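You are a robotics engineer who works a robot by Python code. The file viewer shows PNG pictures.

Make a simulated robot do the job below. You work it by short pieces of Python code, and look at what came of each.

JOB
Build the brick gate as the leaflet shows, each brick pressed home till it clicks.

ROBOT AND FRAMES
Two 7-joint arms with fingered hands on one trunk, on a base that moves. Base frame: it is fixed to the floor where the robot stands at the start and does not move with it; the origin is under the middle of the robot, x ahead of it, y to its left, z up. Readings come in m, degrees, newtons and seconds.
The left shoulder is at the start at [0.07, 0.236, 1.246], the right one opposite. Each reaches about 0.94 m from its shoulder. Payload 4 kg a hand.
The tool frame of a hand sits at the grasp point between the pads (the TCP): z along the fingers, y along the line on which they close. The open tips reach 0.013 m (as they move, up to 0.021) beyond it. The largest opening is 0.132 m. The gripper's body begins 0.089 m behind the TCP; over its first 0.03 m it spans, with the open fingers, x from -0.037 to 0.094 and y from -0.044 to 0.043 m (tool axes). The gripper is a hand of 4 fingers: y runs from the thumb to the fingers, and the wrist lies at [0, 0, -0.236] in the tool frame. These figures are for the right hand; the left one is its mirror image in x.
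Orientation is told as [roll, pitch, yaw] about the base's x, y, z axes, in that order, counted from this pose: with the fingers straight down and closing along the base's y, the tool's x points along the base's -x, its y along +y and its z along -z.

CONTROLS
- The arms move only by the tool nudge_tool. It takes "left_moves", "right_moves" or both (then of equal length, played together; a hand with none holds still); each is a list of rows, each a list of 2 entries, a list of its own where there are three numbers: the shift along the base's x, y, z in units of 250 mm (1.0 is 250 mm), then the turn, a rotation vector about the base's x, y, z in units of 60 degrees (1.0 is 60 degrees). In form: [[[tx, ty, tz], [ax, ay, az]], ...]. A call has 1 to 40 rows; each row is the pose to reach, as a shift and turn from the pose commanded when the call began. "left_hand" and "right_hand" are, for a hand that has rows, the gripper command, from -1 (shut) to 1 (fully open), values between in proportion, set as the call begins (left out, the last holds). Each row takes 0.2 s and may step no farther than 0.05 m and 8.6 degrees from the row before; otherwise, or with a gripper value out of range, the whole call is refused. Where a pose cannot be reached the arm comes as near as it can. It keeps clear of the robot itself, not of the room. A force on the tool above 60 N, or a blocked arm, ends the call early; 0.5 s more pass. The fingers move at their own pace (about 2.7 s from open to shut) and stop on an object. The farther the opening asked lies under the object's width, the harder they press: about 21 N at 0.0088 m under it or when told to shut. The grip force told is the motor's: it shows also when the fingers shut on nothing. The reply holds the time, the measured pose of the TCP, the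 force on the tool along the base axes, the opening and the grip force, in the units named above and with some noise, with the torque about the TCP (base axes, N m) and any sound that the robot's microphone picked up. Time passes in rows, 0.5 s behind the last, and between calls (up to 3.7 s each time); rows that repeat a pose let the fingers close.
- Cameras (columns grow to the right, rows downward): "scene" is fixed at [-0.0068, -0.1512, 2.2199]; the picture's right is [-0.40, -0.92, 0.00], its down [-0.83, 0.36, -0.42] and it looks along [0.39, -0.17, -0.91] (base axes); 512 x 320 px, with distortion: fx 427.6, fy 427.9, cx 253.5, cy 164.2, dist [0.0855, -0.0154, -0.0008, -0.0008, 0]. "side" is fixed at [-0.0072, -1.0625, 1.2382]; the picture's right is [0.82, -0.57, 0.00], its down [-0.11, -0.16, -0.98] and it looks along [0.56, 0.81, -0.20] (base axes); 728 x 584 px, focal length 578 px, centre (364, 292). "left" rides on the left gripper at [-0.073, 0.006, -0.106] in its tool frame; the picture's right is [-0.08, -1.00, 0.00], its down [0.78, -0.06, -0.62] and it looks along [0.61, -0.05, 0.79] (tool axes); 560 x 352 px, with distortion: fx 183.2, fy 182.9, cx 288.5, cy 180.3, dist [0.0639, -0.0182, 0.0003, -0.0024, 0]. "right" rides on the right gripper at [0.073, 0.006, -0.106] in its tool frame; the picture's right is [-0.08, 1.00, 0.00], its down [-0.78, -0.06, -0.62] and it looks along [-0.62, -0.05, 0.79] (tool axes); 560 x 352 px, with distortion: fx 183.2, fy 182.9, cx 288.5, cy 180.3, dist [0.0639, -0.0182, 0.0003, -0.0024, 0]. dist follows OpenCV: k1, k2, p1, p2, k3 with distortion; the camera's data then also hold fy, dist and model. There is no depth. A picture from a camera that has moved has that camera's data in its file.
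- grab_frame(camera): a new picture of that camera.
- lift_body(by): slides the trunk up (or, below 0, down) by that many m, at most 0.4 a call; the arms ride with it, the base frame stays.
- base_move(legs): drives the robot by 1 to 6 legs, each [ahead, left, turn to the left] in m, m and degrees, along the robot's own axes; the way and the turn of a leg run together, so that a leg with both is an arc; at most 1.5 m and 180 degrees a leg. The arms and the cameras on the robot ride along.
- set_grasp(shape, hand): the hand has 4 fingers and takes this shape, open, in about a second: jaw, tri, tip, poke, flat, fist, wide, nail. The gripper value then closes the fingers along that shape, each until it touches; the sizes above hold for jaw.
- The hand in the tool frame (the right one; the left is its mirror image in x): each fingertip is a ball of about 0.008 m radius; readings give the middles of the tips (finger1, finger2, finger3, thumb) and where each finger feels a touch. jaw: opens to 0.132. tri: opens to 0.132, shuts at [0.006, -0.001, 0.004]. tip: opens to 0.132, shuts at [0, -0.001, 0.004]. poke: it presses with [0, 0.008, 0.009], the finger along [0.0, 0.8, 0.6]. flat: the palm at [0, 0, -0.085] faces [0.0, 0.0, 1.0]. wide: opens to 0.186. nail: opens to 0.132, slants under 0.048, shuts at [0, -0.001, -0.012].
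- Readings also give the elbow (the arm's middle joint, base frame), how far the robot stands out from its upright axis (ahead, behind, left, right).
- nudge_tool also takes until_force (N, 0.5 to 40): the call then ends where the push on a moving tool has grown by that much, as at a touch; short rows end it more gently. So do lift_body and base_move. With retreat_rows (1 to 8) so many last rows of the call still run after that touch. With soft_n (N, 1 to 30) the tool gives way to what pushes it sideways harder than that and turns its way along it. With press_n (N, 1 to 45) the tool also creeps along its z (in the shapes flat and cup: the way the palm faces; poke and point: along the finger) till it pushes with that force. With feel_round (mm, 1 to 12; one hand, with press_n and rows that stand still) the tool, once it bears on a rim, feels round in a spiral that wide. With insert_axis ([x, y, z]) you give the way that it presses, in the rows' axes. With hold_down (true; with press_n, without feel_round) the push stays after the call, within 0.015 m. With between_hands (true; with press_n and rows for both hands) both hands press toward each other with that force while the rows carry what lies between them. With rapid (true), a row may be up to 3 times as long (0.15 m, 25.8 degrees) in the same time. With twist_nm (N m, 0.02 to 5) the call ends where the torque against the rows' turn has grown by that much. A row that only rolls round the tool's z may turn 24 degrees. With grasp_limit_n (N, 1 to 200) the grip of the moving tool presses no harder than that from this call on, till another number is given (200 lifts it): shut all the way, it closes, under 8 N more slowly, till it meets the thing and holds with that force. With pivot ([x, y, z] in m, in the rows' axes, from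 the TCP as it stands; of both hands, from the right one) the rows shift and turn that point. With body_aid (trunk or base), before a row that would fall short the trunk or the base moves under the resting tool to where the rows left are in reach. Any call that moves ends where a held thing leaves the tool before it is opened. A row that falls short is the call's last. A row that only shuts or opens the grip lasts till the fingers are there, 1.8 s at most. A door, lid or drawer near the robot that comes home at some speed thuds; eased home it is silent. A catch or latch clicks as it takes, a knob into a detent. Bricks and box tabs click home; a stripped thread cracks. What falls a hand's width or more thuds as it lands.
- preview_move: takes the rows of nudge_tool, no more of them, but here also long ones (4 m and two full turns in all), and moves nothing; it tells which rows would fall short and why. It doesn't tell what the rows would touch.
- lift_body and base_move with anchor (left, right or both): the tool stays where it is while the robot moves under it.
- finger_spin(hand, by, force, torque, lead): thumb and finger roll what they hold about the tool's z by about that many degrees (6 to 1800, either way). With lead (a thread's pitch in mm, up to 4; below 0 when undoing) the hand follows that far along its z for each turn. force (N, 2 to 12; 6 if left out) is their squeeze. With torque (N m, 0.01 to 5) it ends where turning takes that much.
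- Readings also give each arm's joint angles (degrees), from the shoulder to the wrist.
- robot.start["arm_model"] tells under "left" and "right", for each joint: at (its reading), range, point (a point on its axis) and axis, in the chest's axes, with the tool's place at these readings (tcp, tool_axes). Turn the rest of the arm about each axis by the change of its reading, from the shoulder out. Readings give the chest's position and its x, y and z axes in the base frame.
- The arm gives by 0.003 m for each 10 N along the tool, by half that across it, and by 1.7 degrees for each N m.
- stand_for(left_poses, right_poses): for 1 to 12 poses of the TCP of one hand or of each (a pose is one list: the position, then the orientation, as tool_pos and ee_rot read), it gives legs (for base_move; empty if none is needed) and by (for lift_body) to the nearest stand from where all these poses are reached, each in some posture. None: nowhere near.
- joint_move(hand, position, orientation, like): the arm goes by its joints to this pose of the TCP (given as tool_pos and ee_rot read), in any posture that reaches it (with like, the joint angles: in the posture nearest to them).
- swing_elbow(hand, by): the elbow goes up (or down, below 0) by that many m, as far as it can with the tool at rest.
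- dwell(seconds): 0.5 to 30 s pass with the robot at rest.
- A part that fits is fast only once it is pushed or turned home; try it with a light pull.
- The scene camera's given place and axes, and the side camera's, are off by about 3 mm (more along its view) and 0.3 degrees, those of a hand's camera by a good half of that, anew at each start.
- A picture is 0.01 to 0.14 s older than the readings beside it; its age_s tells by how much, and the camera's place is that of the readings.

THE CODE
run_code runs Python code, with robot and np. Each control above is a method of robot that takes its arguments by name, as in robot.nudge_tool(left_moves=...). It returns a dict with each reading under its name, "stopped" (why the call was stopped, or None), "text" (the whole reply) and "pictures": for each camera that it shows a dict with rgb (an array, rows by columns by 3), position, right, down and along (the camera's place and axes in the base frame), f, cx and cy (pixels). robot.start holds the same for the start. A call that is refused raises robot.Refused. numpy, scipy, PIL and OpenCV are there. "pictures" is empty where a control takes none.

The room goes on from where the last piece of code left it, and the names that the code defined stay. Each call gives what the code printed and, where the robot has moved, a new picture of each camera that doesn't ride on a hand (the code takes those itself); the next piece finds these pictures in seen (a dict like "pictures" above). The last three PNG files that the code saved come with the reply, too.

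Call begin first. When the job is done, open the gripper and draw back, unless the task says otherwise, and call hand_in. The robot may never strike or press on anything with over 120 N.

Request:
begin()

```text
The code runs in /workdir/runs/start0.
time_s: 0.0
left_tool_pos: [0.483, -0.0449, 1.1079]
left_ee_rot: [0.1, 0.1, 0.0]
left_force: [0.3, -0.4, 0.5]
left_wrist_torque: [0.01, -0.03, 0.0]
left_gripper_width: 0.1321
left_gripper_force: 0.1
left_shape: jaw
left_fingertips: [[-0.0226, 0.0738, 0.0052], [0.0004, 0.0737, 0.005], [0.023, 0.0731, 0.0053], [0.0009, -0.0759, 0.0032]]
left_joint angles: [123.7, 3.3, -102.1, 89.8, -80.2, 33.6, -94.2]
left_elbow: [0.3636, 0.2257, 1.4313]
right_tool_pos: [0.3783, -0.4421, 1.0581]
right_ee_rot: [0.1, 0.1, 0.0]
right_force: [0.2, -0.9, 0.1]
right_wrist_torque: [0.02, -0.03, -0.02]
right_gripper_width: 0.1321
right_gripper_force: 0.1
right_shape: jaw
right_fingertips: [[0.0228, 0.0739, 0.0048], [-0.0001, 0.074, 0.0052], [-0.0232, 0.0732, 0.0057], [0.0004, -0.0755, 0.0046]]
right_joint angles: [-2.4, 115.7, 9.0, 123.3, -80.2, 24.5, 38.0]
right_elbow: [0.1082, -0.5449, 1.4017]
trunk travel left (down, up): [-0.725, 0.215]
robot x, y, heading: [0.0, 0.0009, 0.1]
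stands out: [0.584, 0.288, 0.299, 0.633]
chest position: [0.0038, -0.0014, 1.2451]
chest axes: [[1.0, 0.0, -0.0029], [0.0, 1.0, 0.0019], [0.0029, -0.0019, 1.0]]
at 0 s; pictures: scene, side
```

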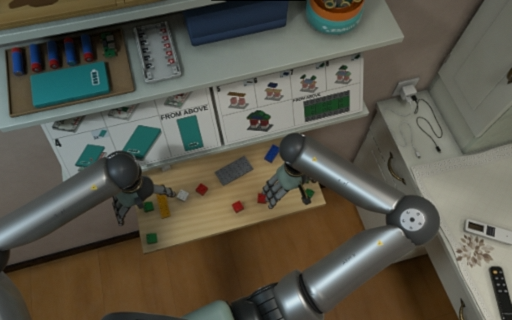

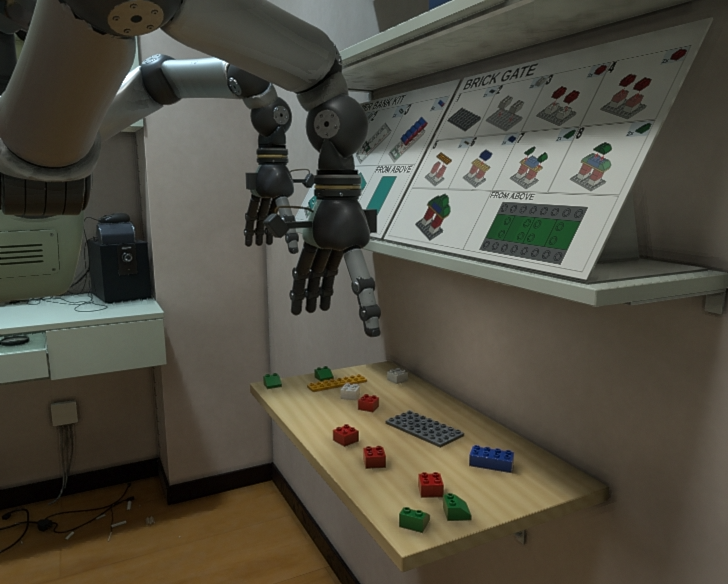

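```python
from PIL import Image
import cv2, json
print(robot.start.keys())
print(robot.start['arm_model'])
P={}
for c in ['scene','side','left','right']:
    r=robot.grab_frame(camera=c)
    p=r['pictures'][c]; P[c]=p
    print(c,{k:v for k,v in p.items() if k!='rgb'})
def save(a,name,s=1):
    im=Image.fromarray(a)
    if s!=1: im=im.resize((int(im.width*s),int(im.height*s)),Image.LANCZOS)
    im.save(name)
save(P['side']['rgb'][30:300,380:728],'a.png',4)
save(P['left']['rgb'],'b.png',2)
save(P['right']['rgb'],'c.png',2)
```

```text
dict_keys(['stopped', 'text', 'time_s', 'left_tool_pos', 'left_ee_rot', 'left_force', 'left_wrist_torque', 'left_gripper_width', 'left_gripper_force', 'left_shape', 'left_fingertips', 'left_joint angles', 'left_elbow', 'right_tool_pos', 'right_ee_rot', 'right_force', 'right_wrist_torque', 'right_gripper_width', 'right_gripper_force', 'right_shape', 'right_fingertips', 'right_joint angles', 'right_elbow', 'trunk travel left (down, up)', 'robot x, y, heading', 'stands out', 'chest position', 'chest axes', 'pictures', 'arm_model'])
{'left': {'at': [123.66, 3.32, -102.1, 89.83, -80.17, 33.56, -94.17], 'range': [[-66.0, 170.0], [-23.0, 147.0], [-147.0, 147.0], [2.0, 144.0], [-84.0, 84.0], [-115.0, 115.0], [-172.0, 172.0]], 'point': [[0.0664, 0.1646, 0.0002], [0.0664, 0.2378, 0.0], [0.1528, 0.244, 0.0579], [0.3596, 0.2277, 0.1886], [0.4322, -0.0439, 0.1671], [0.4758, -0.0409, 0.1019], [0.476, -0.041, 0.0469]], 'axis': [[0.0, -1.0, 0.0019], [-0.5567, 0.0016, 0.8307], [-0.8293, -0.059, -0.5557], [0.5342, 0.2078, -0.8194], [-0.8288, -0.062, -0.5561], [-0.0727, 0.9974, -0.0029], [-0.0042, 0.0026, 1.0]], 'slides': [False, False, False, False, False, False, False], 'tcp': [0.4768, -0.0415, -0.1345], 'tool_axes': [[-1.0, 0.0, -0.0042], [0.0, 1.0, -0.0026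], [0.0042, -0.0026, -1.0]]}, 'right': {'at': [-2.41, 115.68, 9.05, 123.26, -80.2, 24.53, 38.04], 'range': [[-66.0, 170.0], [-23.0, 147.0], [-147.0, 147.0], [2.0, 144.0], [-84.0, 84.0], [-115.0, 115.0], [-172.0, 172.0]], 'point': [[0.0664, -0.1599, 0.0008], [0.0664, -0.2332, 0.0009], [0.0682, -0.327, 0.0462], [0.1034, -0.5438, 0.1551], [0.3508, -0.4119, 0.1256], [0.3713, -0.4378, 0.0544], [0.3715, -0.4379, -0.0006]], 'axis': [[0.0, -1.0, 0.0019], [-0.9992, 0.0001, 0.0392], [0.017, -0.9004, 0.4348], [-0.1223, 0.4297, 0.8947], [0.5585, -0.7154, 0.4199], [0.7877, 0.6161, 0.0021], [0.0049, -0.0028, -1.0]], 'slides': [False, False, False, False, False, False, False], 'tcp': [0.3724, -0.4384, -0.182], 'tool_axes': [[-1.0, 0.0001, -0.0049], [0.0001, 1.0, -0.0028], [0.0049, -0.0028, -1.0]]}}
scene {'position': array([-0.0068, -0.1512,  2.2199]), 'right': array([-0.4002, -0.9164,  0.    ]), 'down': array([-0.8297,  0.3623, -0.4247]), 'along': array([ 0.3893, -0.17  , -0.9053]), 'f': 427.6, 'cx': 253.5, 'cy': 164.2, 'fy': 427.9, 'dist': array([ 0.0855, -0.0154, -0.0008, -0.0008,  0.    ]), 'model': 'radial', 'age_s': 0.029}
side {'position': array([-0.0072, -1.0625,  1.2382]), 'right': array([ 0.8215, -0.5703,  0.    ]), 'down': array([-0.1112, -0.1602, -0.9808]), 'along': array([ 0.5593,  0.8057, -0.195 ]), 'f': 577.5, 'cx': 364.0, 'cy': 292.0, 'age_s': 0.027}
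left {'position': array([ 0.5566, -0.0401,  1.2132]), 'right': array([ 0.0772, -0.997 , -0.0021]), 'down': array([-0.7841, -0.0619,  0.6175]), 'along': array([-0.6159, -0.0461, -0.7865]), 'f': 183.2, 'cx': 288.5, 'cy': 180.3, 'fy': 182.9, 'dist': array([ 0.0639, -0.0182,  0.0003, -0.0024,  0.    ]), 'model': 'radial', 'age_s': 0.046}
right {'position': array([ 0.3067, -0.4366,  1.1656]), 'right': array([0.0771, 0.997 , 0.001 ]), 'down': array([ 0.785 , -0.0613,  0.6165]), 'along': array([ 0.6147, -0.0467, -0.7874]), 'f': 183.2, 'cx': 288.5, 'cy': 180.3, 'fy': 182.9, 'dist': array([ 0.0639, -0.0182,  0.0003, -0.0024,  0.    ]), 'model': 'radial', 'age_s': 0.029}
at 0 s; pictures: a.png, b.png, c.png
```

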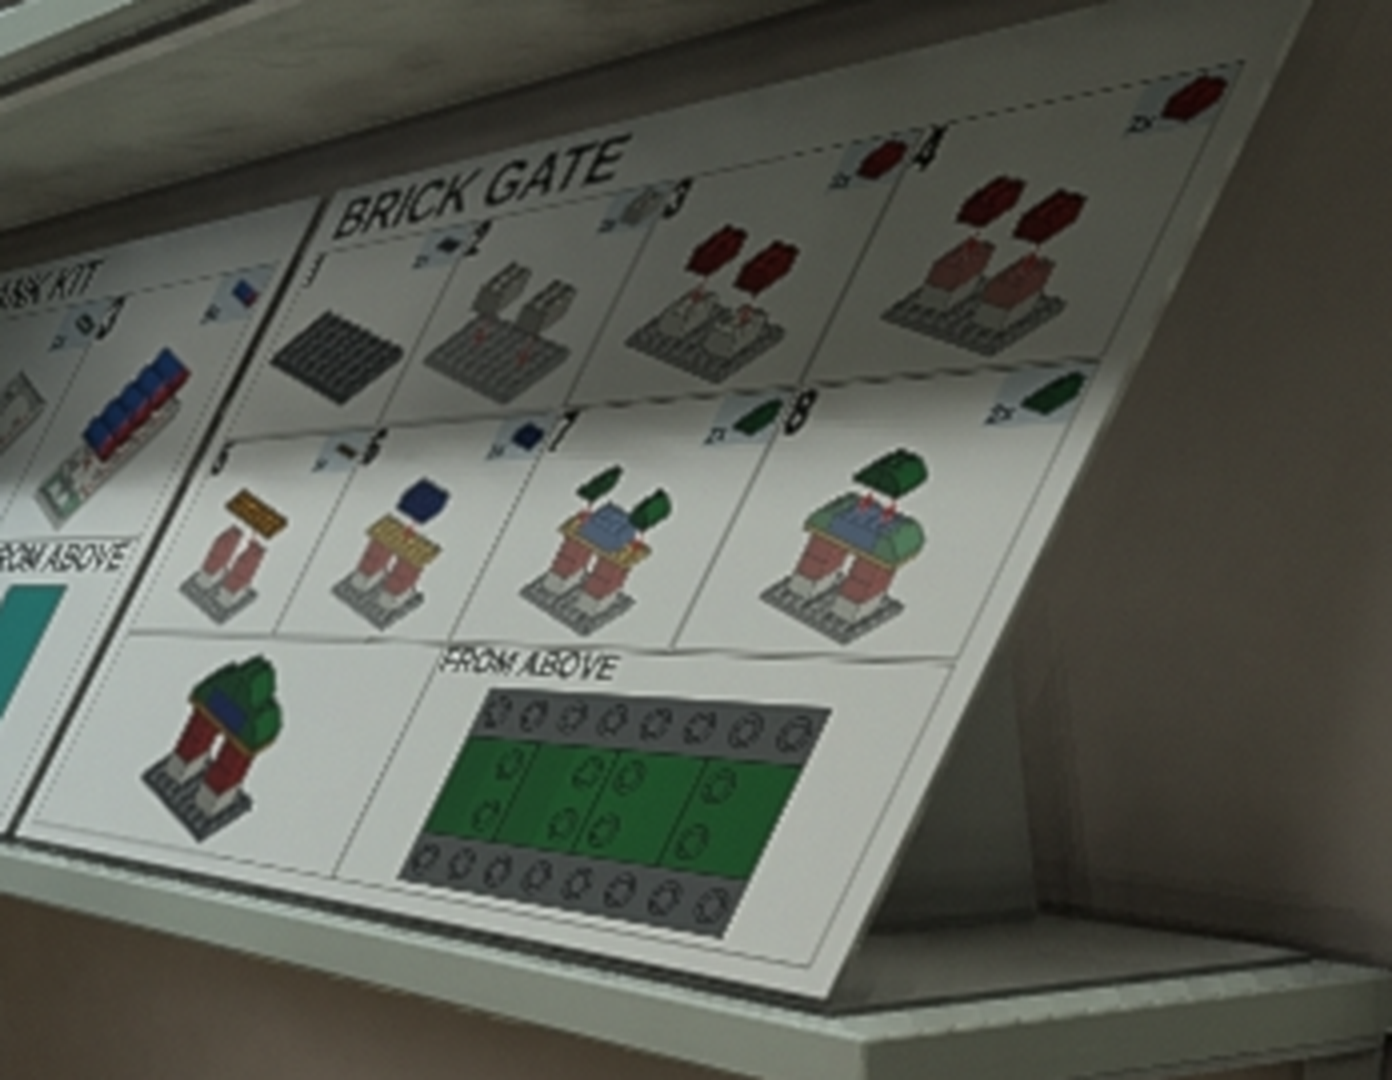

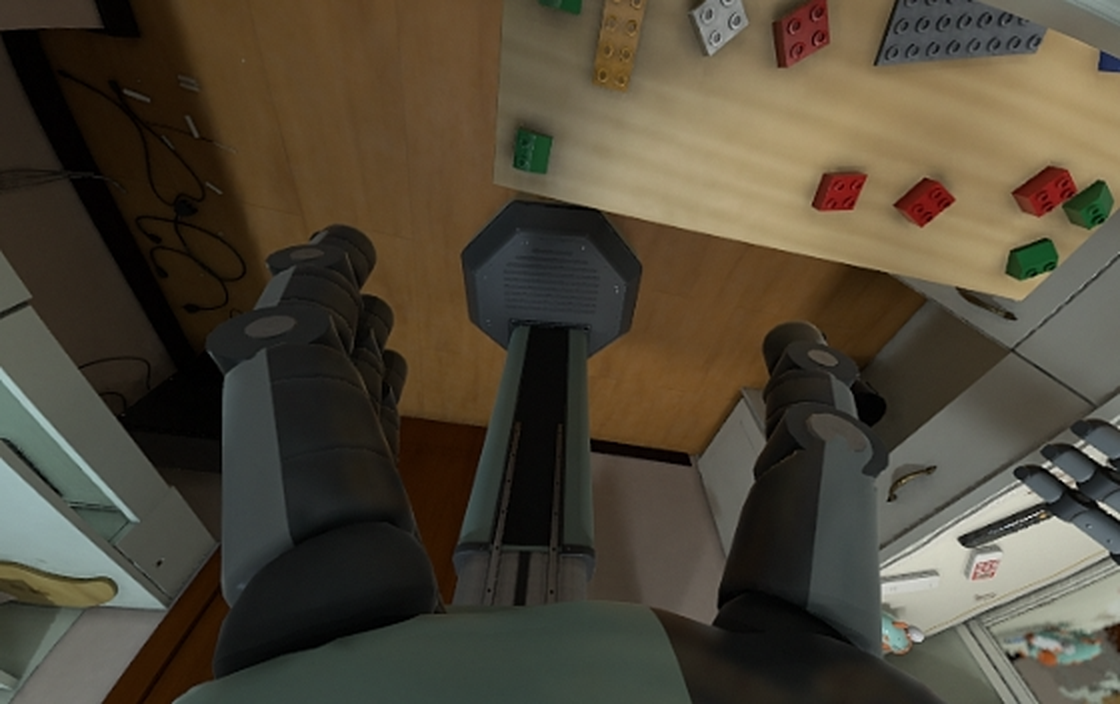

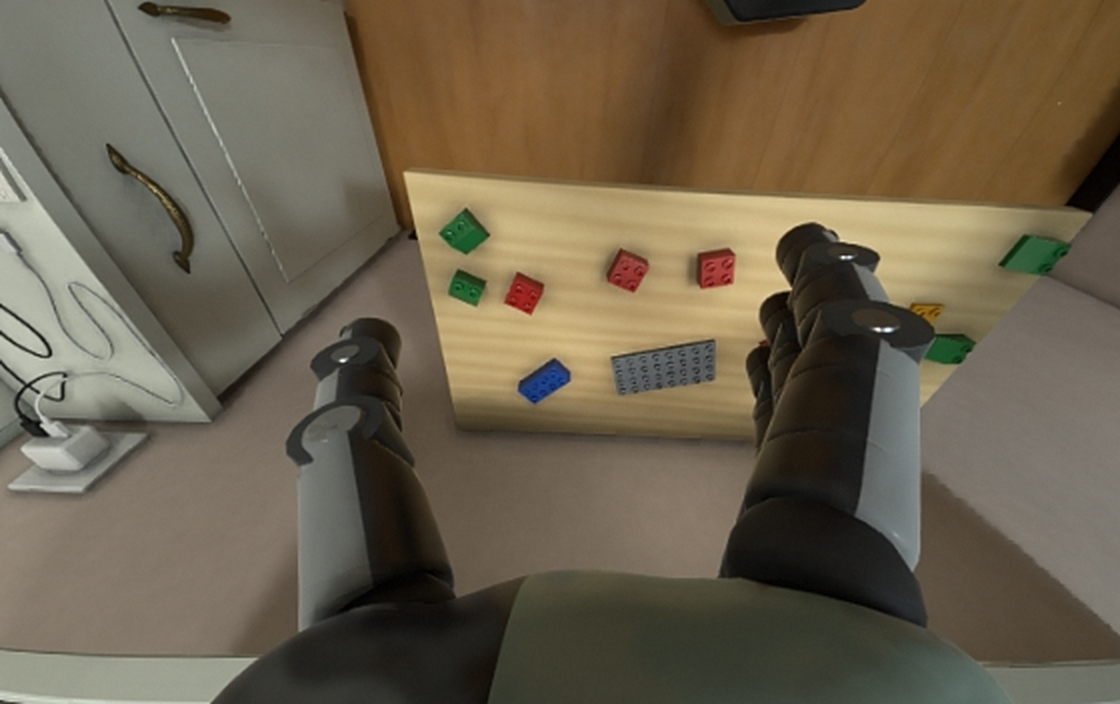

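```python
from scipy.spatial.transform import Rotation as Rot
from scipy.optimize import least_squares
np.set_printoptions(precision=4,suppress=True,linewidth=160)
def Kd(p):
    K=np.array([[p['f'],0,p['cx']],[0,p.get('fy',p['f']),p['cy']],[0,0,1.]])
    d=np.array(p.get('dist',np.zeros(5)),float)
    return K,d
def Rc(p):
    R=np.array([p['right'],p['down'],p['along']],float)
    u,s,vt=np.linalg.svd(R); return u@vt
def ray(p,uv):
    K,d=Kd(p)
    n=cv2.undistortPointsIter(np.array(uv,float).reshape(-1,1,2),K,d,None,None,(cv2.TERM_CRITERIA_COUNT|cv2.TERM_CRITERIA_EPS,50,1e-9)).reshape(-1,2)
    v=np.c_[n,np.ones(len(n))]@Rc(p)
    return v/np.linalg.norm(v,axis=1,keepdims=True)
def proj(p,X):
    K,d=Kd(p)
    X=np.array(X,float).reshape(-1,3)
    c=(X-p['position'])@Rc(p).T
    x=c[:,0]/c[:,2]; y=c[:,1]/c[:,2]; r2=x*x+y*y
    f=1+d[0]*r2+d[1]*r2*r2+d[4]*r2**3
    xd=x*f+2*d[2]*x*y+d[3]*(r2+2*x*x); yd=y*f+d[2]*(r2+2*y*y)+2*d[3]*x*y
    return np.c_[K[0,0]*xd+K[0,2],K[1,1]*yd+K[1,2]]
def onz(p,uv,z):
    v=ray(p,uv); t=(z-p['position'][2])/v[:,2]
    return p['position']+v*t[:,None]
def tri(obs):
    A=np.zeros((3,3));b=np.zeros(3)
    for p,uv in obs:
        v=ray(p,uv)[0]; M=np.eye(3)-np.outer(v,v); A+=M; b+=M@p['position']
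    X=np.linalg.solve(A,b)
    return X,[np.round(proj(p,X)[0]-uv,1) for p,uv in obs]
S,D,L,R_=P['scene'],P['side'],P['left'],P['right']
print('front right',tri([(S,(326,203)),(D,(403,558)),(R_,(202,86)),(L,(510,150))]))
print('front left',tri([(S,(144,253)),(D,(250,384)),(L,(247,91))]))
print('back right',tri([(D,(609,487)),(R_,(228,214))]))
print('blue',tri([(S,(272,154)),(D,(492,455)),(R_,(272,190))]))
print('plate',tri([(S,(234,171)),(D,(425,427)),(R_,(332,183))]))
print('leaflet bottom right',tri([(S,(366,110)),(D,(587,279))]))
print('leaflet bottom left',tri([(S,(224,146)),(D,(384,238))]))
print('shelf front right',tri([(S,(369,113)),(D,(597,290))]))
save(S['rgb'],'a.png',3)
save(D['rgb'][340:584,230:630],'b.png',3.5)
```

```text
front right (array([ 0.3687, -0.5935,  0.8006]), [array([ 0.1, -1.5]), array([-3.5,  1.8]), array([0.3, 0.2]), array([-0.4,  0.3])])
front left (array([0.4571, 0.0409, 0.8019]), [array([ 0.5, -2.3]), array([-2. ,  1.4]), array([-1.5,  1. ])])
back right (array([ 0.7038, -0.6441,  0.8043]), [array([-1.5,  2. ]), array([-0.3,  1.2])])
blue (array([ 0.6121, -0.4996,  0.8167]), [array([ 1. , -1.7]), array([-5.1,  3.5]), array([0.9, 1.5])])
plate (array([ 0.6101, -0.3465,  0.8056]), [array([ 0.8, -1.8]), array([-4.3,  3.3]), array([1. , 1.5])])
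leaflet bottom right (array([ 0.4875, -0.7295,  1.1399]), [array([ 0.2, -0.5]), array([-1.4,  0.8])])
leaflet bottom left (array([ 0.5514, -0.3042,  1.1377]), [array([ 0.4, -2.4]), array([-3.8,  1.9])])
shelf front right (array([ 0.4823, -0.7412,  1.1295]), [array([ 0.7, -1.6]), array([-4.8,  2.7])])
at 0 s; pictures: a.png, b.png
```

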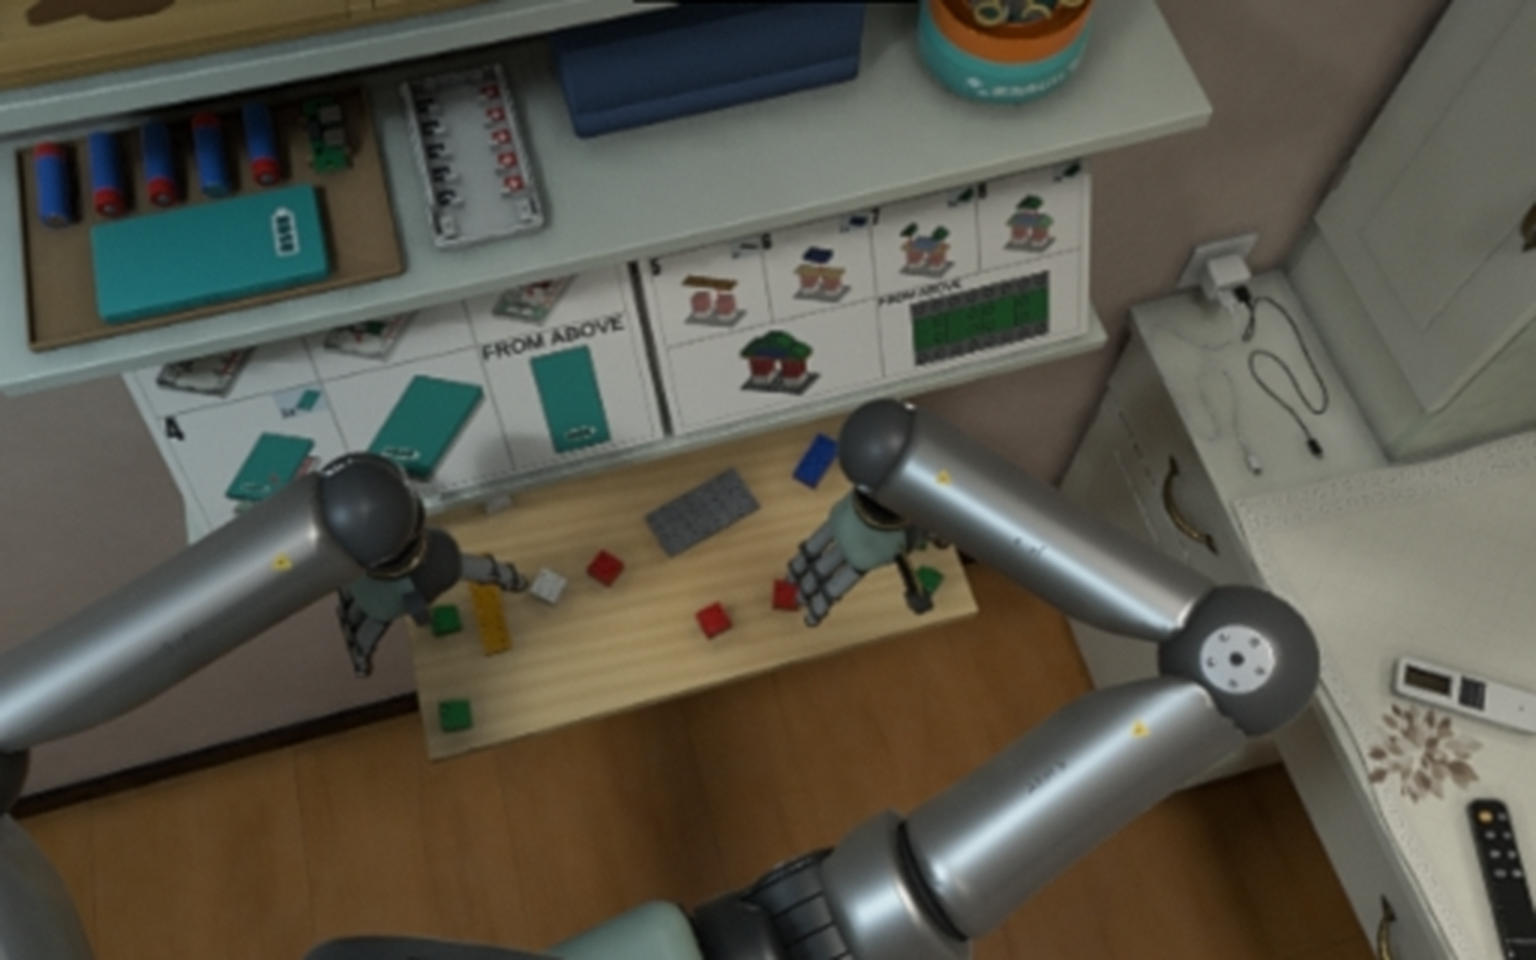

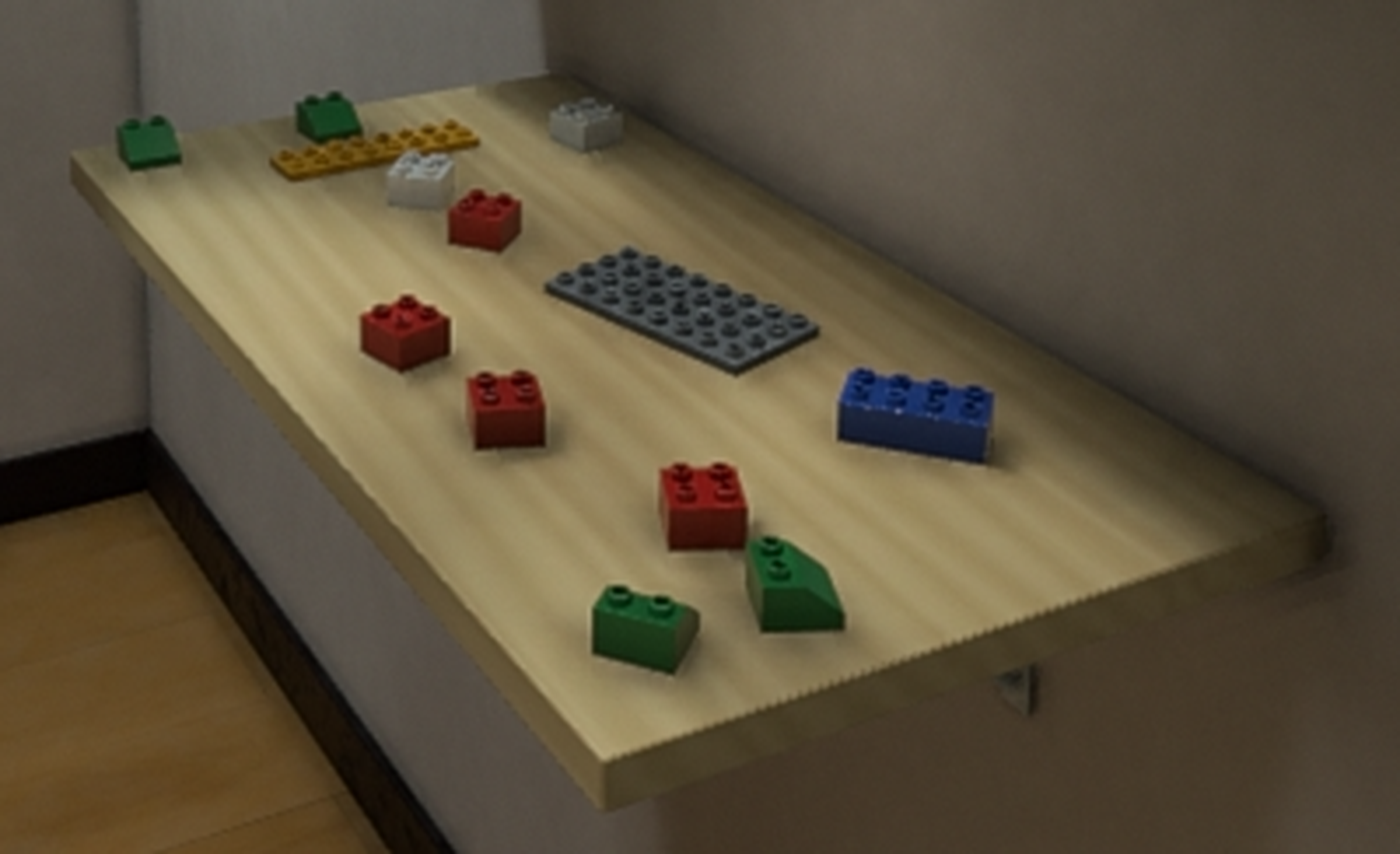

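```python
import time
TH=np.radians(-8.0); N=np.array([np.cos(TH),np.sin(TH),0]); T=np.array([-np.sin(TH),np.cos(TH),0]); Z=np.array([0,0,1.])
def sf(X): X=np.array(X); return np.stack([X@N,X@T,X[...,2]],-1)
def fs(d,t,z): return d*N+t*T+z*Z
def onplane(p,uv,X0,n):
    v=ray(p,uv); t=((X0-p['position'])@n)/(v@n); return p['position']+v*t[:,None]
BR=np.array([0.4875,-0.7295,1.1399])
print('leaflet top right',sf(onplane(D,[(712,19)],BR,T)), 'BR',sf(BR))
print('shelf corner top/bottom',sf(onplane(D,[(597,290),(597,305),(728,272)],np.array([0.4823,-0.7412,1.1295]),T)))
for nme,uv in dict(g1=(272,380),g2=(323,372),orange=(337,382),w1=(350,390),w2=(397,373),r1=(368,401),r2=(345,433),r3=(374,455),r4=(431,482),g3=(456,506),g4=(414,518),blue=(492,456),plate=(425,427)).items():
    X=onz(D,[uv],0.815 if nme not in('plate','orange') else 0.808)[0]; print(nme,X,sf(X))
print('upper shelf corner', sf(onplane(S,[(403,37)],fs(0.58,0,0),N)))
R0=np.diag([-1.,1,-1])
def Rm(rpy): return Rot.from_euler('xyz',rpy,degrees=True).as_matrix()@R0
def rpy(R): return Rot.from_matrix(R@R0.T).as_euler('xyz',degrees=True)
last=robot.start
def pose(h,r=None):
    r=r or last
    return np.array(r[h+'_tool_pos'],float),Rm(r[h+'_ee_rot'])
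def rows_to(p0,Ra,wps,step=0.03,astep=6):
    rows=[];pc,Rcur=p0,Ra
    for p1,R1 in wps:
        p1=np.array(p1,float); rv=Rot.from_matrix(R1@Rcur.T).as_rotvec()
        n=max(1,int(np.ceil(np.linalg.norm(p1-pc)/step)),int(np.ceil(np.degrees(np.linalg.norm(rv))/astep)))
        for i in range(1,n+1):
            p=pc+(p1-pc)*i/n; R=Rot.from_rotvec(rv*i/n).as_matrix()@Rcur
            rows.append([((p-p0)/0.25).tolist(),(Rot.from_matrix(R@Ra.T).as_rotvec()/np.radians(60)).tolist()])
        pc,Rcur=p1,R1
    return rows
def brief(r,h):
    s=f"t={r['time_s']} {h} pos={np.array(r[h+'_tool_pos'])} sf={sf(np.array(r[h+'_tool_pos']))} rot={r[h+'_ee_rot']} F={r[h+'_force']} w={r[h+'_gripper_width']} gf={r[h+'_gripper_force']} stop={r['stopped']}"
    print(s)
def prev(h,wps,**k):
    p0,Ra=pose(h); r=robot.preview_move(**{h+'_moves':rows_to(p0,Ra,wps,**k)}); print(r['text']); return r
prev('right',[((0.40,-0.48,1.25),Rm([0,-30,-8])),((0.48,-0.51,1.32),Rm([0,-60,-8]))],step=0.04,astep=7)
```

```text
leaflet top right [[ 0.7336 -0.6546  1.3942]] BR [ 0.5843 -0.6546  1.1399]
shelf corner top/bottom [[ 0.5869 -0.6669  1.1316]
 [ 0.5886 -0.6669  1.1167]
 [ 0.7918 -0.6669  1.1341]]
g1 [0.4984 0.009  0.815 ] [0.4923 0.0783 0.815 ]
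g2 [ 0.6139 -0.0086  0.815 ] [0.6091 0.0769 0.815 ]
orange [ 0.6156 -0.064   0.808 ] [0.6185 0.0223 0.808 ]
w1 [ 0.6023 -0.1348  0.815 ] [ 0.6152 -0.0497  0.815 ]
w2 [ 0.7444 -0.1073  0.815 ] [ 0.7521 -0.0027  0.815 ]
r1 [ 0.5985 -0.2036  0.815 ] [ 0.621  -0.1183  0.815 ]
r2 [ 0.4848 -0.2975  0.815 ] [ 0.5215 -0.2272  0.815 ]
r3 [ 0.4791 -0.3893  0.815 ] [ 0.5286 -0.3188  0.815 ]
r4 [ 0.498 -0.501  0.815] [ 0.5629 -0.4268  0.815 ]
g3 [ 0.4846 -0.5658  0.815 ] [ 0.5586 -0.4928  0.815 ]
g4 [ 0.4219 -0.5554  0.815 ] [ 0.4951 -0.4912  0.815 ]
blue [ 0.6272 -0.4961  0.815 ] [ 0.6901 -0.404   0.815 ]
plate [ 0.6215 -0.3446  0.808 ] [ 0.6634 -0.2548  0.808 ]
upper shelf corner [[ 0.58   -0.6621  1.4466]]
every row is in reach
right fingertips at the last pose, as now bent (base frame): [[0.482, -0.435, 1.3], [0.494, -0.437, 1.32], [0.505, -0.438, 1.34], [0.472, -0.584, 1.32]]
at 0 s; pictures: scene, side
```

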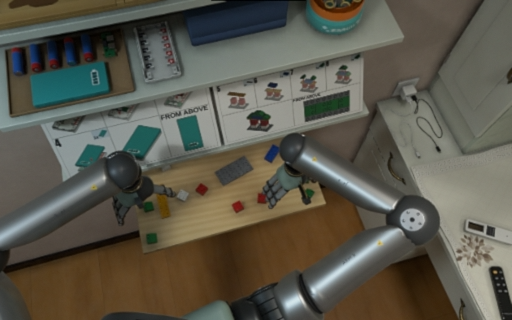

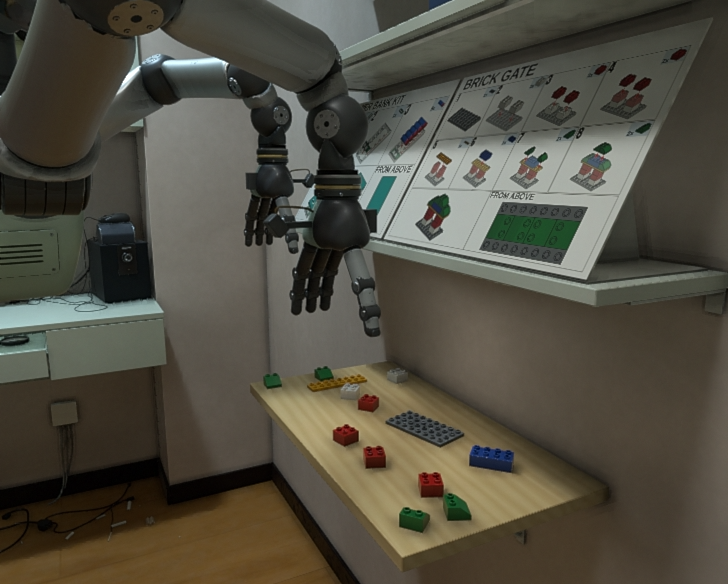

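```python
def go(h,wps,step=0.03,astep=6,grip=None,hold=0,quiet=False,**kw):
    global last
    p0,Ra=pose(h)
    rows=rows_to(p0,Ra,wps,step,astep)
    rows+= [rows[-1]]*hold
    assert len(rows)<=40,len(rows)
    a={h+'_moves':rows}
    if grip is not None: a[h+'_hand']=grip
    last=robot.nudge_tool(**a,**kw)
    if not quiet or last['stopped']: brief(last,h)
    return last
def snap(c):
    return robot.grab_frame(camera=c)['pictures'][c]
r=go('right',[((0.40,-0.48,1.25),Rm([0,-30,-8])),(fs(0.58,-0.42,1.33),Rm([0,-60,-8]))])
print(r['text'])
p=snap('right'); save(p['rgb'],'a.png',2.5)
```

```text
t=3.6 right pos=[ 0.515  -0.4948  1.3312] sf=[ 0.5789 -0.4183  1.3312] rot=[0.3, -59.9, -8.2] F=[-0.8, -0.5, -0.2] w=0.1321 gf=0.1 stop=None
time_s: 3.6
left_tool_pos: [0.4827, -0.0449, 1.1082]
left_ee_rot: [0.1, 0.1, 0.0]
left_force: [-0.4, 0.1, -0.4]
left_wrist_torque: [0.02, 0.01, 0.02]
left_gripper_width: 0.1321
left_gripper_force: 0.2
left_shape: jaw
left_fingertips: [[-0.0226, 0.0738, 0.0052], [0.0004, 0.0737, 0.005], [0.023, 0.0731, 0.0053], [0.0009, -0.0759, 0.0032]]
left_joint angles: [123.6, 3.2, -102.2, 89.7, -80.2, 33.6, -94.3]
left_elbow: [0.3658, 0.2248, 1.4353]
right_tool_pos: [0.515, -0.4948, 1.3312]
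right_ee_rot: [0.3, -59.9, -8.2]
right_force: [-0.8, -0.5, -0.2]
right_wrist_torque: [0.04, 0.0, -0.01]
right_gripper_width: 0.1321
right_gripper_force: 0.1
right_shape: jaw
right_fingertips: [[0.0228, 0.0739, 0.0048], [-0.0001, 0.074, 0.0052], [-0.0232, 0.0732, 0.0057], [0.0004, -0.0755, 0.0046]]
right_joint angles: [39.0, 119.0, -6.7, 121.5, -55.5, 3.2, 41.9]
right_elbow: [-0.0099, -0.5441, 1.3968]
right joints allow a turn about the tool's z of: [130.0, -220.0]
trunk travel left (down, up): [-0.725, 0.215]
robot x, y, heading: [0.0, 0.0009, 0.1]
stands out: [0.583, 0.288, 0.299, 0.626]
chest position: [0.0032, -0.0026, 1.2459]
chest axes: [[1.0, 0.0, -0.0024], [0.0, 1.0, 0.0019], [0.0024, -0.0019, 1.0]]
at 4 s; pictures: scene, side, a.png
```

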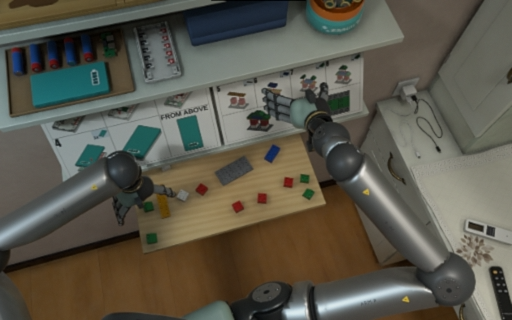

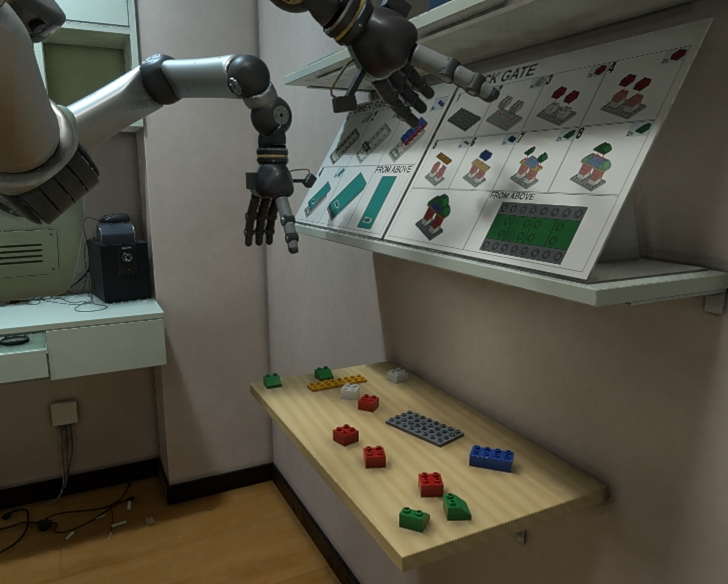

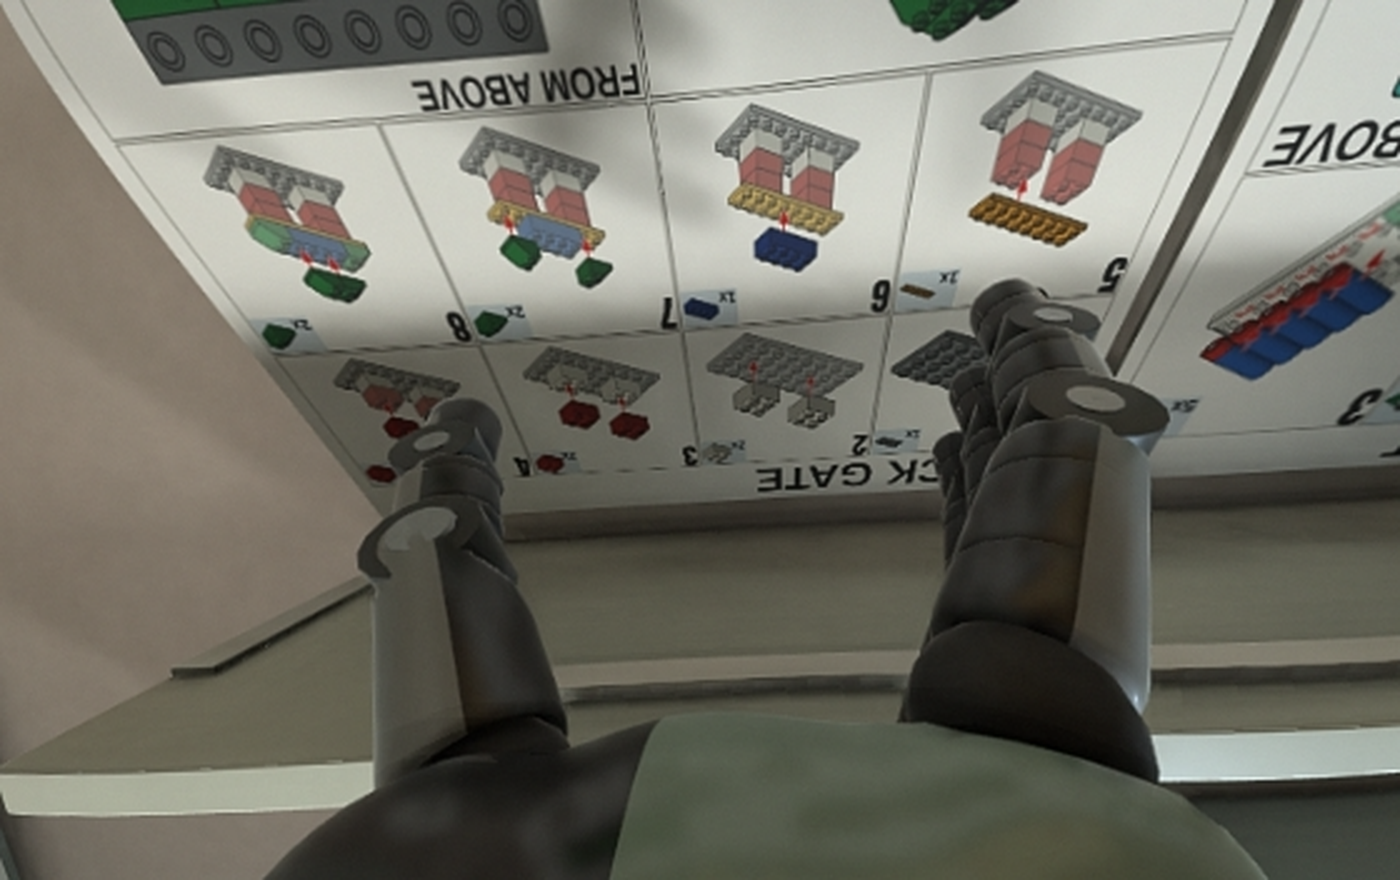

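```python
def rect(p,O,U,V,w,h,res):
    xs=np.arange(int(w/res))*res; ys=np.arange(int(h/res))*res
    X=O+xs[None,:,None]*U+ys[:,None,None]*V
    uv=proj(p,X.reshape(-1,3)).reshape(len(ys),len(xs),2).astype(np.float32)
    return cv2.remap(p['rgb'],uv[...,0],uv[...,1],cv2.INTER_CUBIC)
def snapn(c,n=4):
    ps=[snap(c) for i in range(n)]
    p=dict(ps[0]); p['rgb']=np.mean([q['rgb'].astype(float) for q in ps],0).round().astype(np.uint8)
    for k in ['position','right','down','along']: p[k]=np.mean([q[k] for q in ps],0)
    return p
UP=(0.5*N+0.866*Z)
O=fs(0.584,-0.215,1.14)+0.30*UP
pl1=snapn('right')
save(rect(pl1,O,-T,-UP,0.45,0.22,0.0003),'a.png')
go('right',[(fs(0.565,-0.40,1.245),Rm([0,-60,-8]))])
pl2=snapn('right')
save(rect(pl2,O-0.09*UP,-T,-UP,0.45,0.22,0.0003),'b.png')
```

```text
t=5.0 right pos=[ 0.5041 -0.4752  1.2468] sf=[ 0.5653 -0.4004  1.2468] rot=[0.1, -59.8, -8.3] F=[0.8, 0.0, 0.2] w=0.1321 gf=0.1 stop=None
at 5 s; pictures: scene, side, a.png, b.png
```

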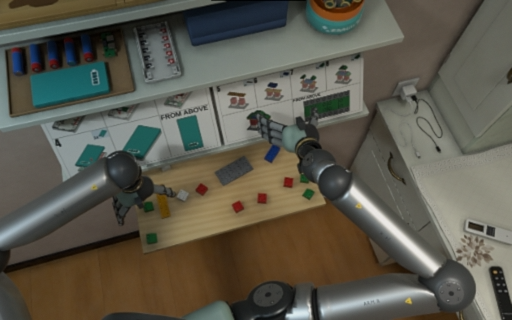

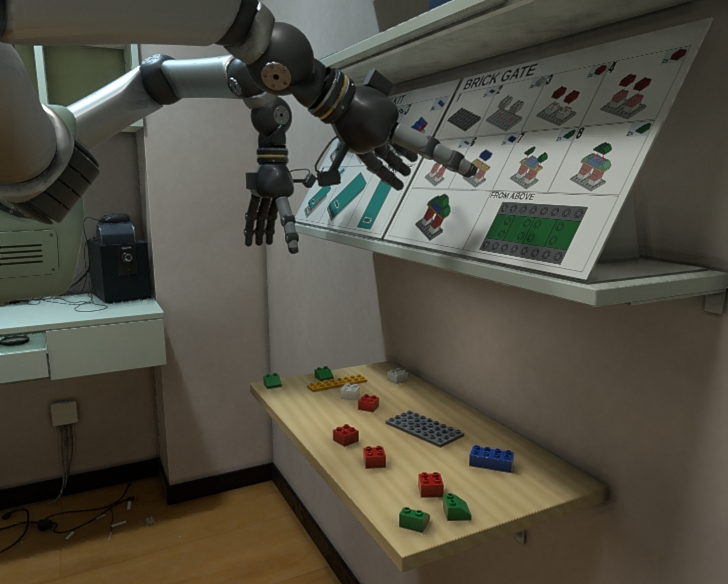

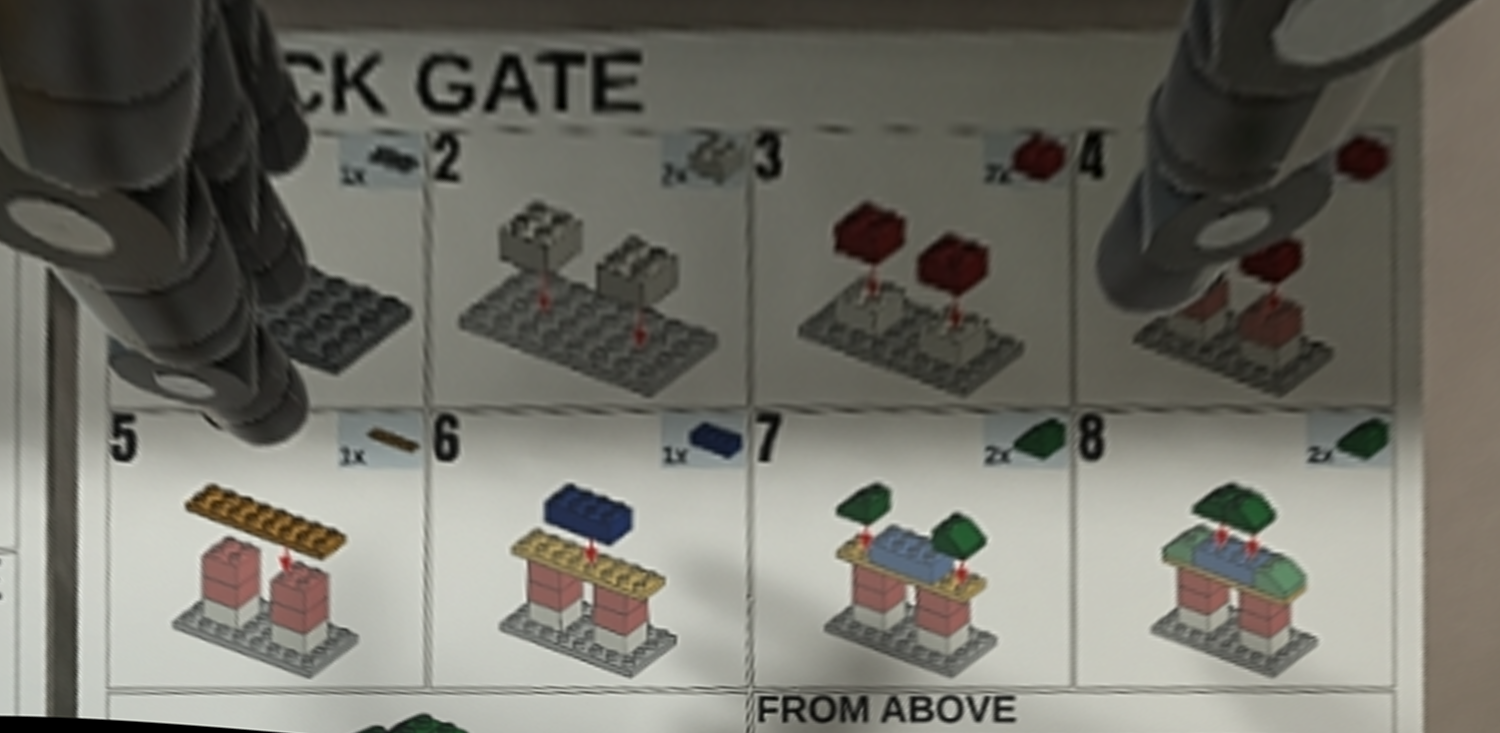

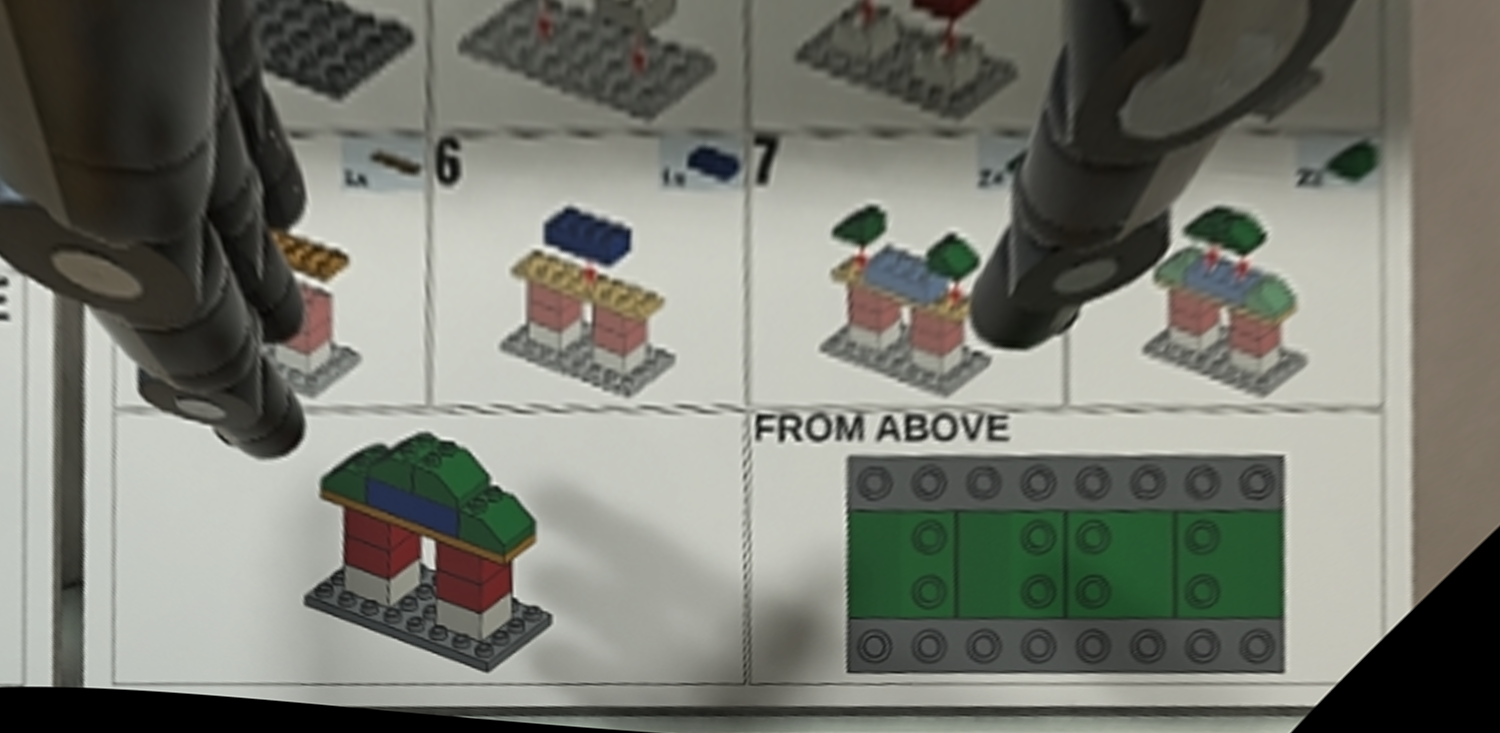

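```python
AM=robot.start['arm_model']
def fk(h,r=None,q=None):
    r=r or last; m=AM[h]
    q=np.array(r[h+'_joint angles'] if q is None else q); dq=np.radians(q-np.array(m['at']))
    Rt=np.eye(3); tt=np.zeros(3); pts=[]
    for i in range(7):
        p=Rt@np.array(m['point'][i])+tt; a=Rt@np.array(m['axis'][i]); a/=np.linalg.norm(a)
        pts.append(p); Q=Rot.from_rotvec(a*dq[i]).as_matrix()
        Rt=Q@Rt; tt=Q@(tt-p)+p
    pts.append(Rt@np.array(m['tcp'])+tt)
    C=np.array(r['chest axes']).T
    return np.array(pts)@C.T+np.array(r['chest position'])
def clear(h,r=None):
    # distance of arm axis (elbow..hand) from the leaflet shelf slab
    P=sf(fk(h,r)); best=(9,None)
    for i in range(2,7):
        for s in np.linspace(0,1,30):
            X=P[i]+(P[i+1]-P[i])*s
            d=np.hypot(max(0.58-X[0],0),max(1.113-X[2],X[2]-1.45,0))
            if d<best[0]: best=(d,i)
    return round(best[0],3),best[1]
print(sf(fk('right')),sf(fk('left')),clear('left'))
go('right',[((0.42,-0.45,1.18),Rm([0,-30,-8])),(fs(0.44,-0.36,1.10),Rm([0,0,-8]))])
print(clear('right'))
go('left',[((0.40,0.12,1.15),Rm([0,0,0])),((0.36,0.25,1.2),Rm([0,0,0]))])
print(last['text'])
print(onz(S,[(378,103),(412,166),(470,320)],0.8),onz(S,[(378,103),(412,166),(470,320)],1.0))
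```

```text
[[ 0.0918 -0.1507  1.2462]
 [ 0.102  -0.2233  1.2462]
 [ 0.0796 -0.3204  1.2765]
 [ 0.0554 -0.5492  1.3612]
 [ 0.293  -0.4061  1.4119]
 [ 0.3566 -0.3982  1.3667]
 [ 0.4043 -0.3982  1.3392]
 [ 0.5615 -0.3982  1.2486]] [[0.0466 0.1706 1.2463]
 [0.0364 0.2431 1.2462]
 [0.1213 0.261  1.304 ]
 [0.3286 0.2729 1.4342]
 [0.439  0.0144 1.412 ]
 [0.4816 0.0237 1.3468]
 [0.4816 0.0238 1.2918]
 [0.4818 0.0238 1.1104]] (np.float64(0.098), 6)
t=7.8 right pos=[ 0.3848 -0.4182  1.0993] sf=[ 0.4393 -0.3606  1.0993] rot=[-0.1, -0.5, -7.8] F=[-1.5, 0.2, 0.3] w=0.1321 gf=0.1 stop=None
(np.float64(0.144), 6)
t=10.7 left pos=[0.3612 0.2494 1.2023] sf=[0.323  0.2972 1.2023] rot=[-0.3, -0.1, -0.1] F=[-0.2, -0.6, 0.5] w=0.1321 gf=0.1 stop=None
time_s: 10.7
left_tool_pos: [0.3612, 0.2494, 1.2023]
left_ee_rot: [-0.3, -0.1, -0.1]
left_force: [-0.2, -0.6, 0.5]
left_wrist_torque: [-0.01, -0.01, -0.03]
left_gripper_width: 0.1321
left_gripper_force: 0.1
left_shape: jaw
left_fingertips: [[-0.0226, 0.0738, 0.0052], [0.0004, 0.0737, 0.005], [0.023, 0.0731, 0.0053], [0.0009, -0.0759, 0.0032]]
left_joint angles: [162.5, 48.0, -123.0, 128.5, -84.0, 50.0, -110.8]
left_elbow: [0.1629, 0.4757, 1.4803]
right_tool_pos: [0.3842, -0.4155, 1.0998]
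right_ee_rot: [-0.2, -0.5, -7.8]
right_force: [0.1, -0.6, 0.6]
right_wrist_torque: [-0.03, 0.03, -0.01]
right_gripper_width: 0.1321
right_gripper_force: 0.1
right_shape: jaw
right_fingertips: [[0.0228, 0.0739, 0.0048], [-0.0001, 0.074, 0.0052], [-0.0232, 0.0732, 0.0057], [0.0004, -0.0755, 0.0046]]
right_joint angles: [-0.2, 129.5, 5.6, 124.5, -68.3, 33.8, 51.1]
right_elbow: [0.1003, -0.5029, 1.4699]
left joints allow a turn about the tool's z of: [60.0, -280.0]
trunk travel left (down, up): [-0.725, 0.215]
robot x, y, heading: [0.0, 0.0009, 0.1]
stands out: [0.46, 0.288, 0.555, 0.586]
chest position: [0.0028, 0.0004, 1.2455]
chest axes: [[1.0, -0.0001, -0.0016], [0.0001, 1.0, -0.0001], [0.0016, 0.0001, 1.0]]
[[ 0.6506 -0.9678  0.8   ]
 [ 0.3671 -0.9411  0.8   ]
 [-0.144  -0.8144  0.8   ]] [[ 0.558  -0.8527  1.    ]
 [ 0.3144 -0.8299  1.    ]
 [-0.1247 -0.721   1.    ]]
at 11 s; pictures: scene, side
```

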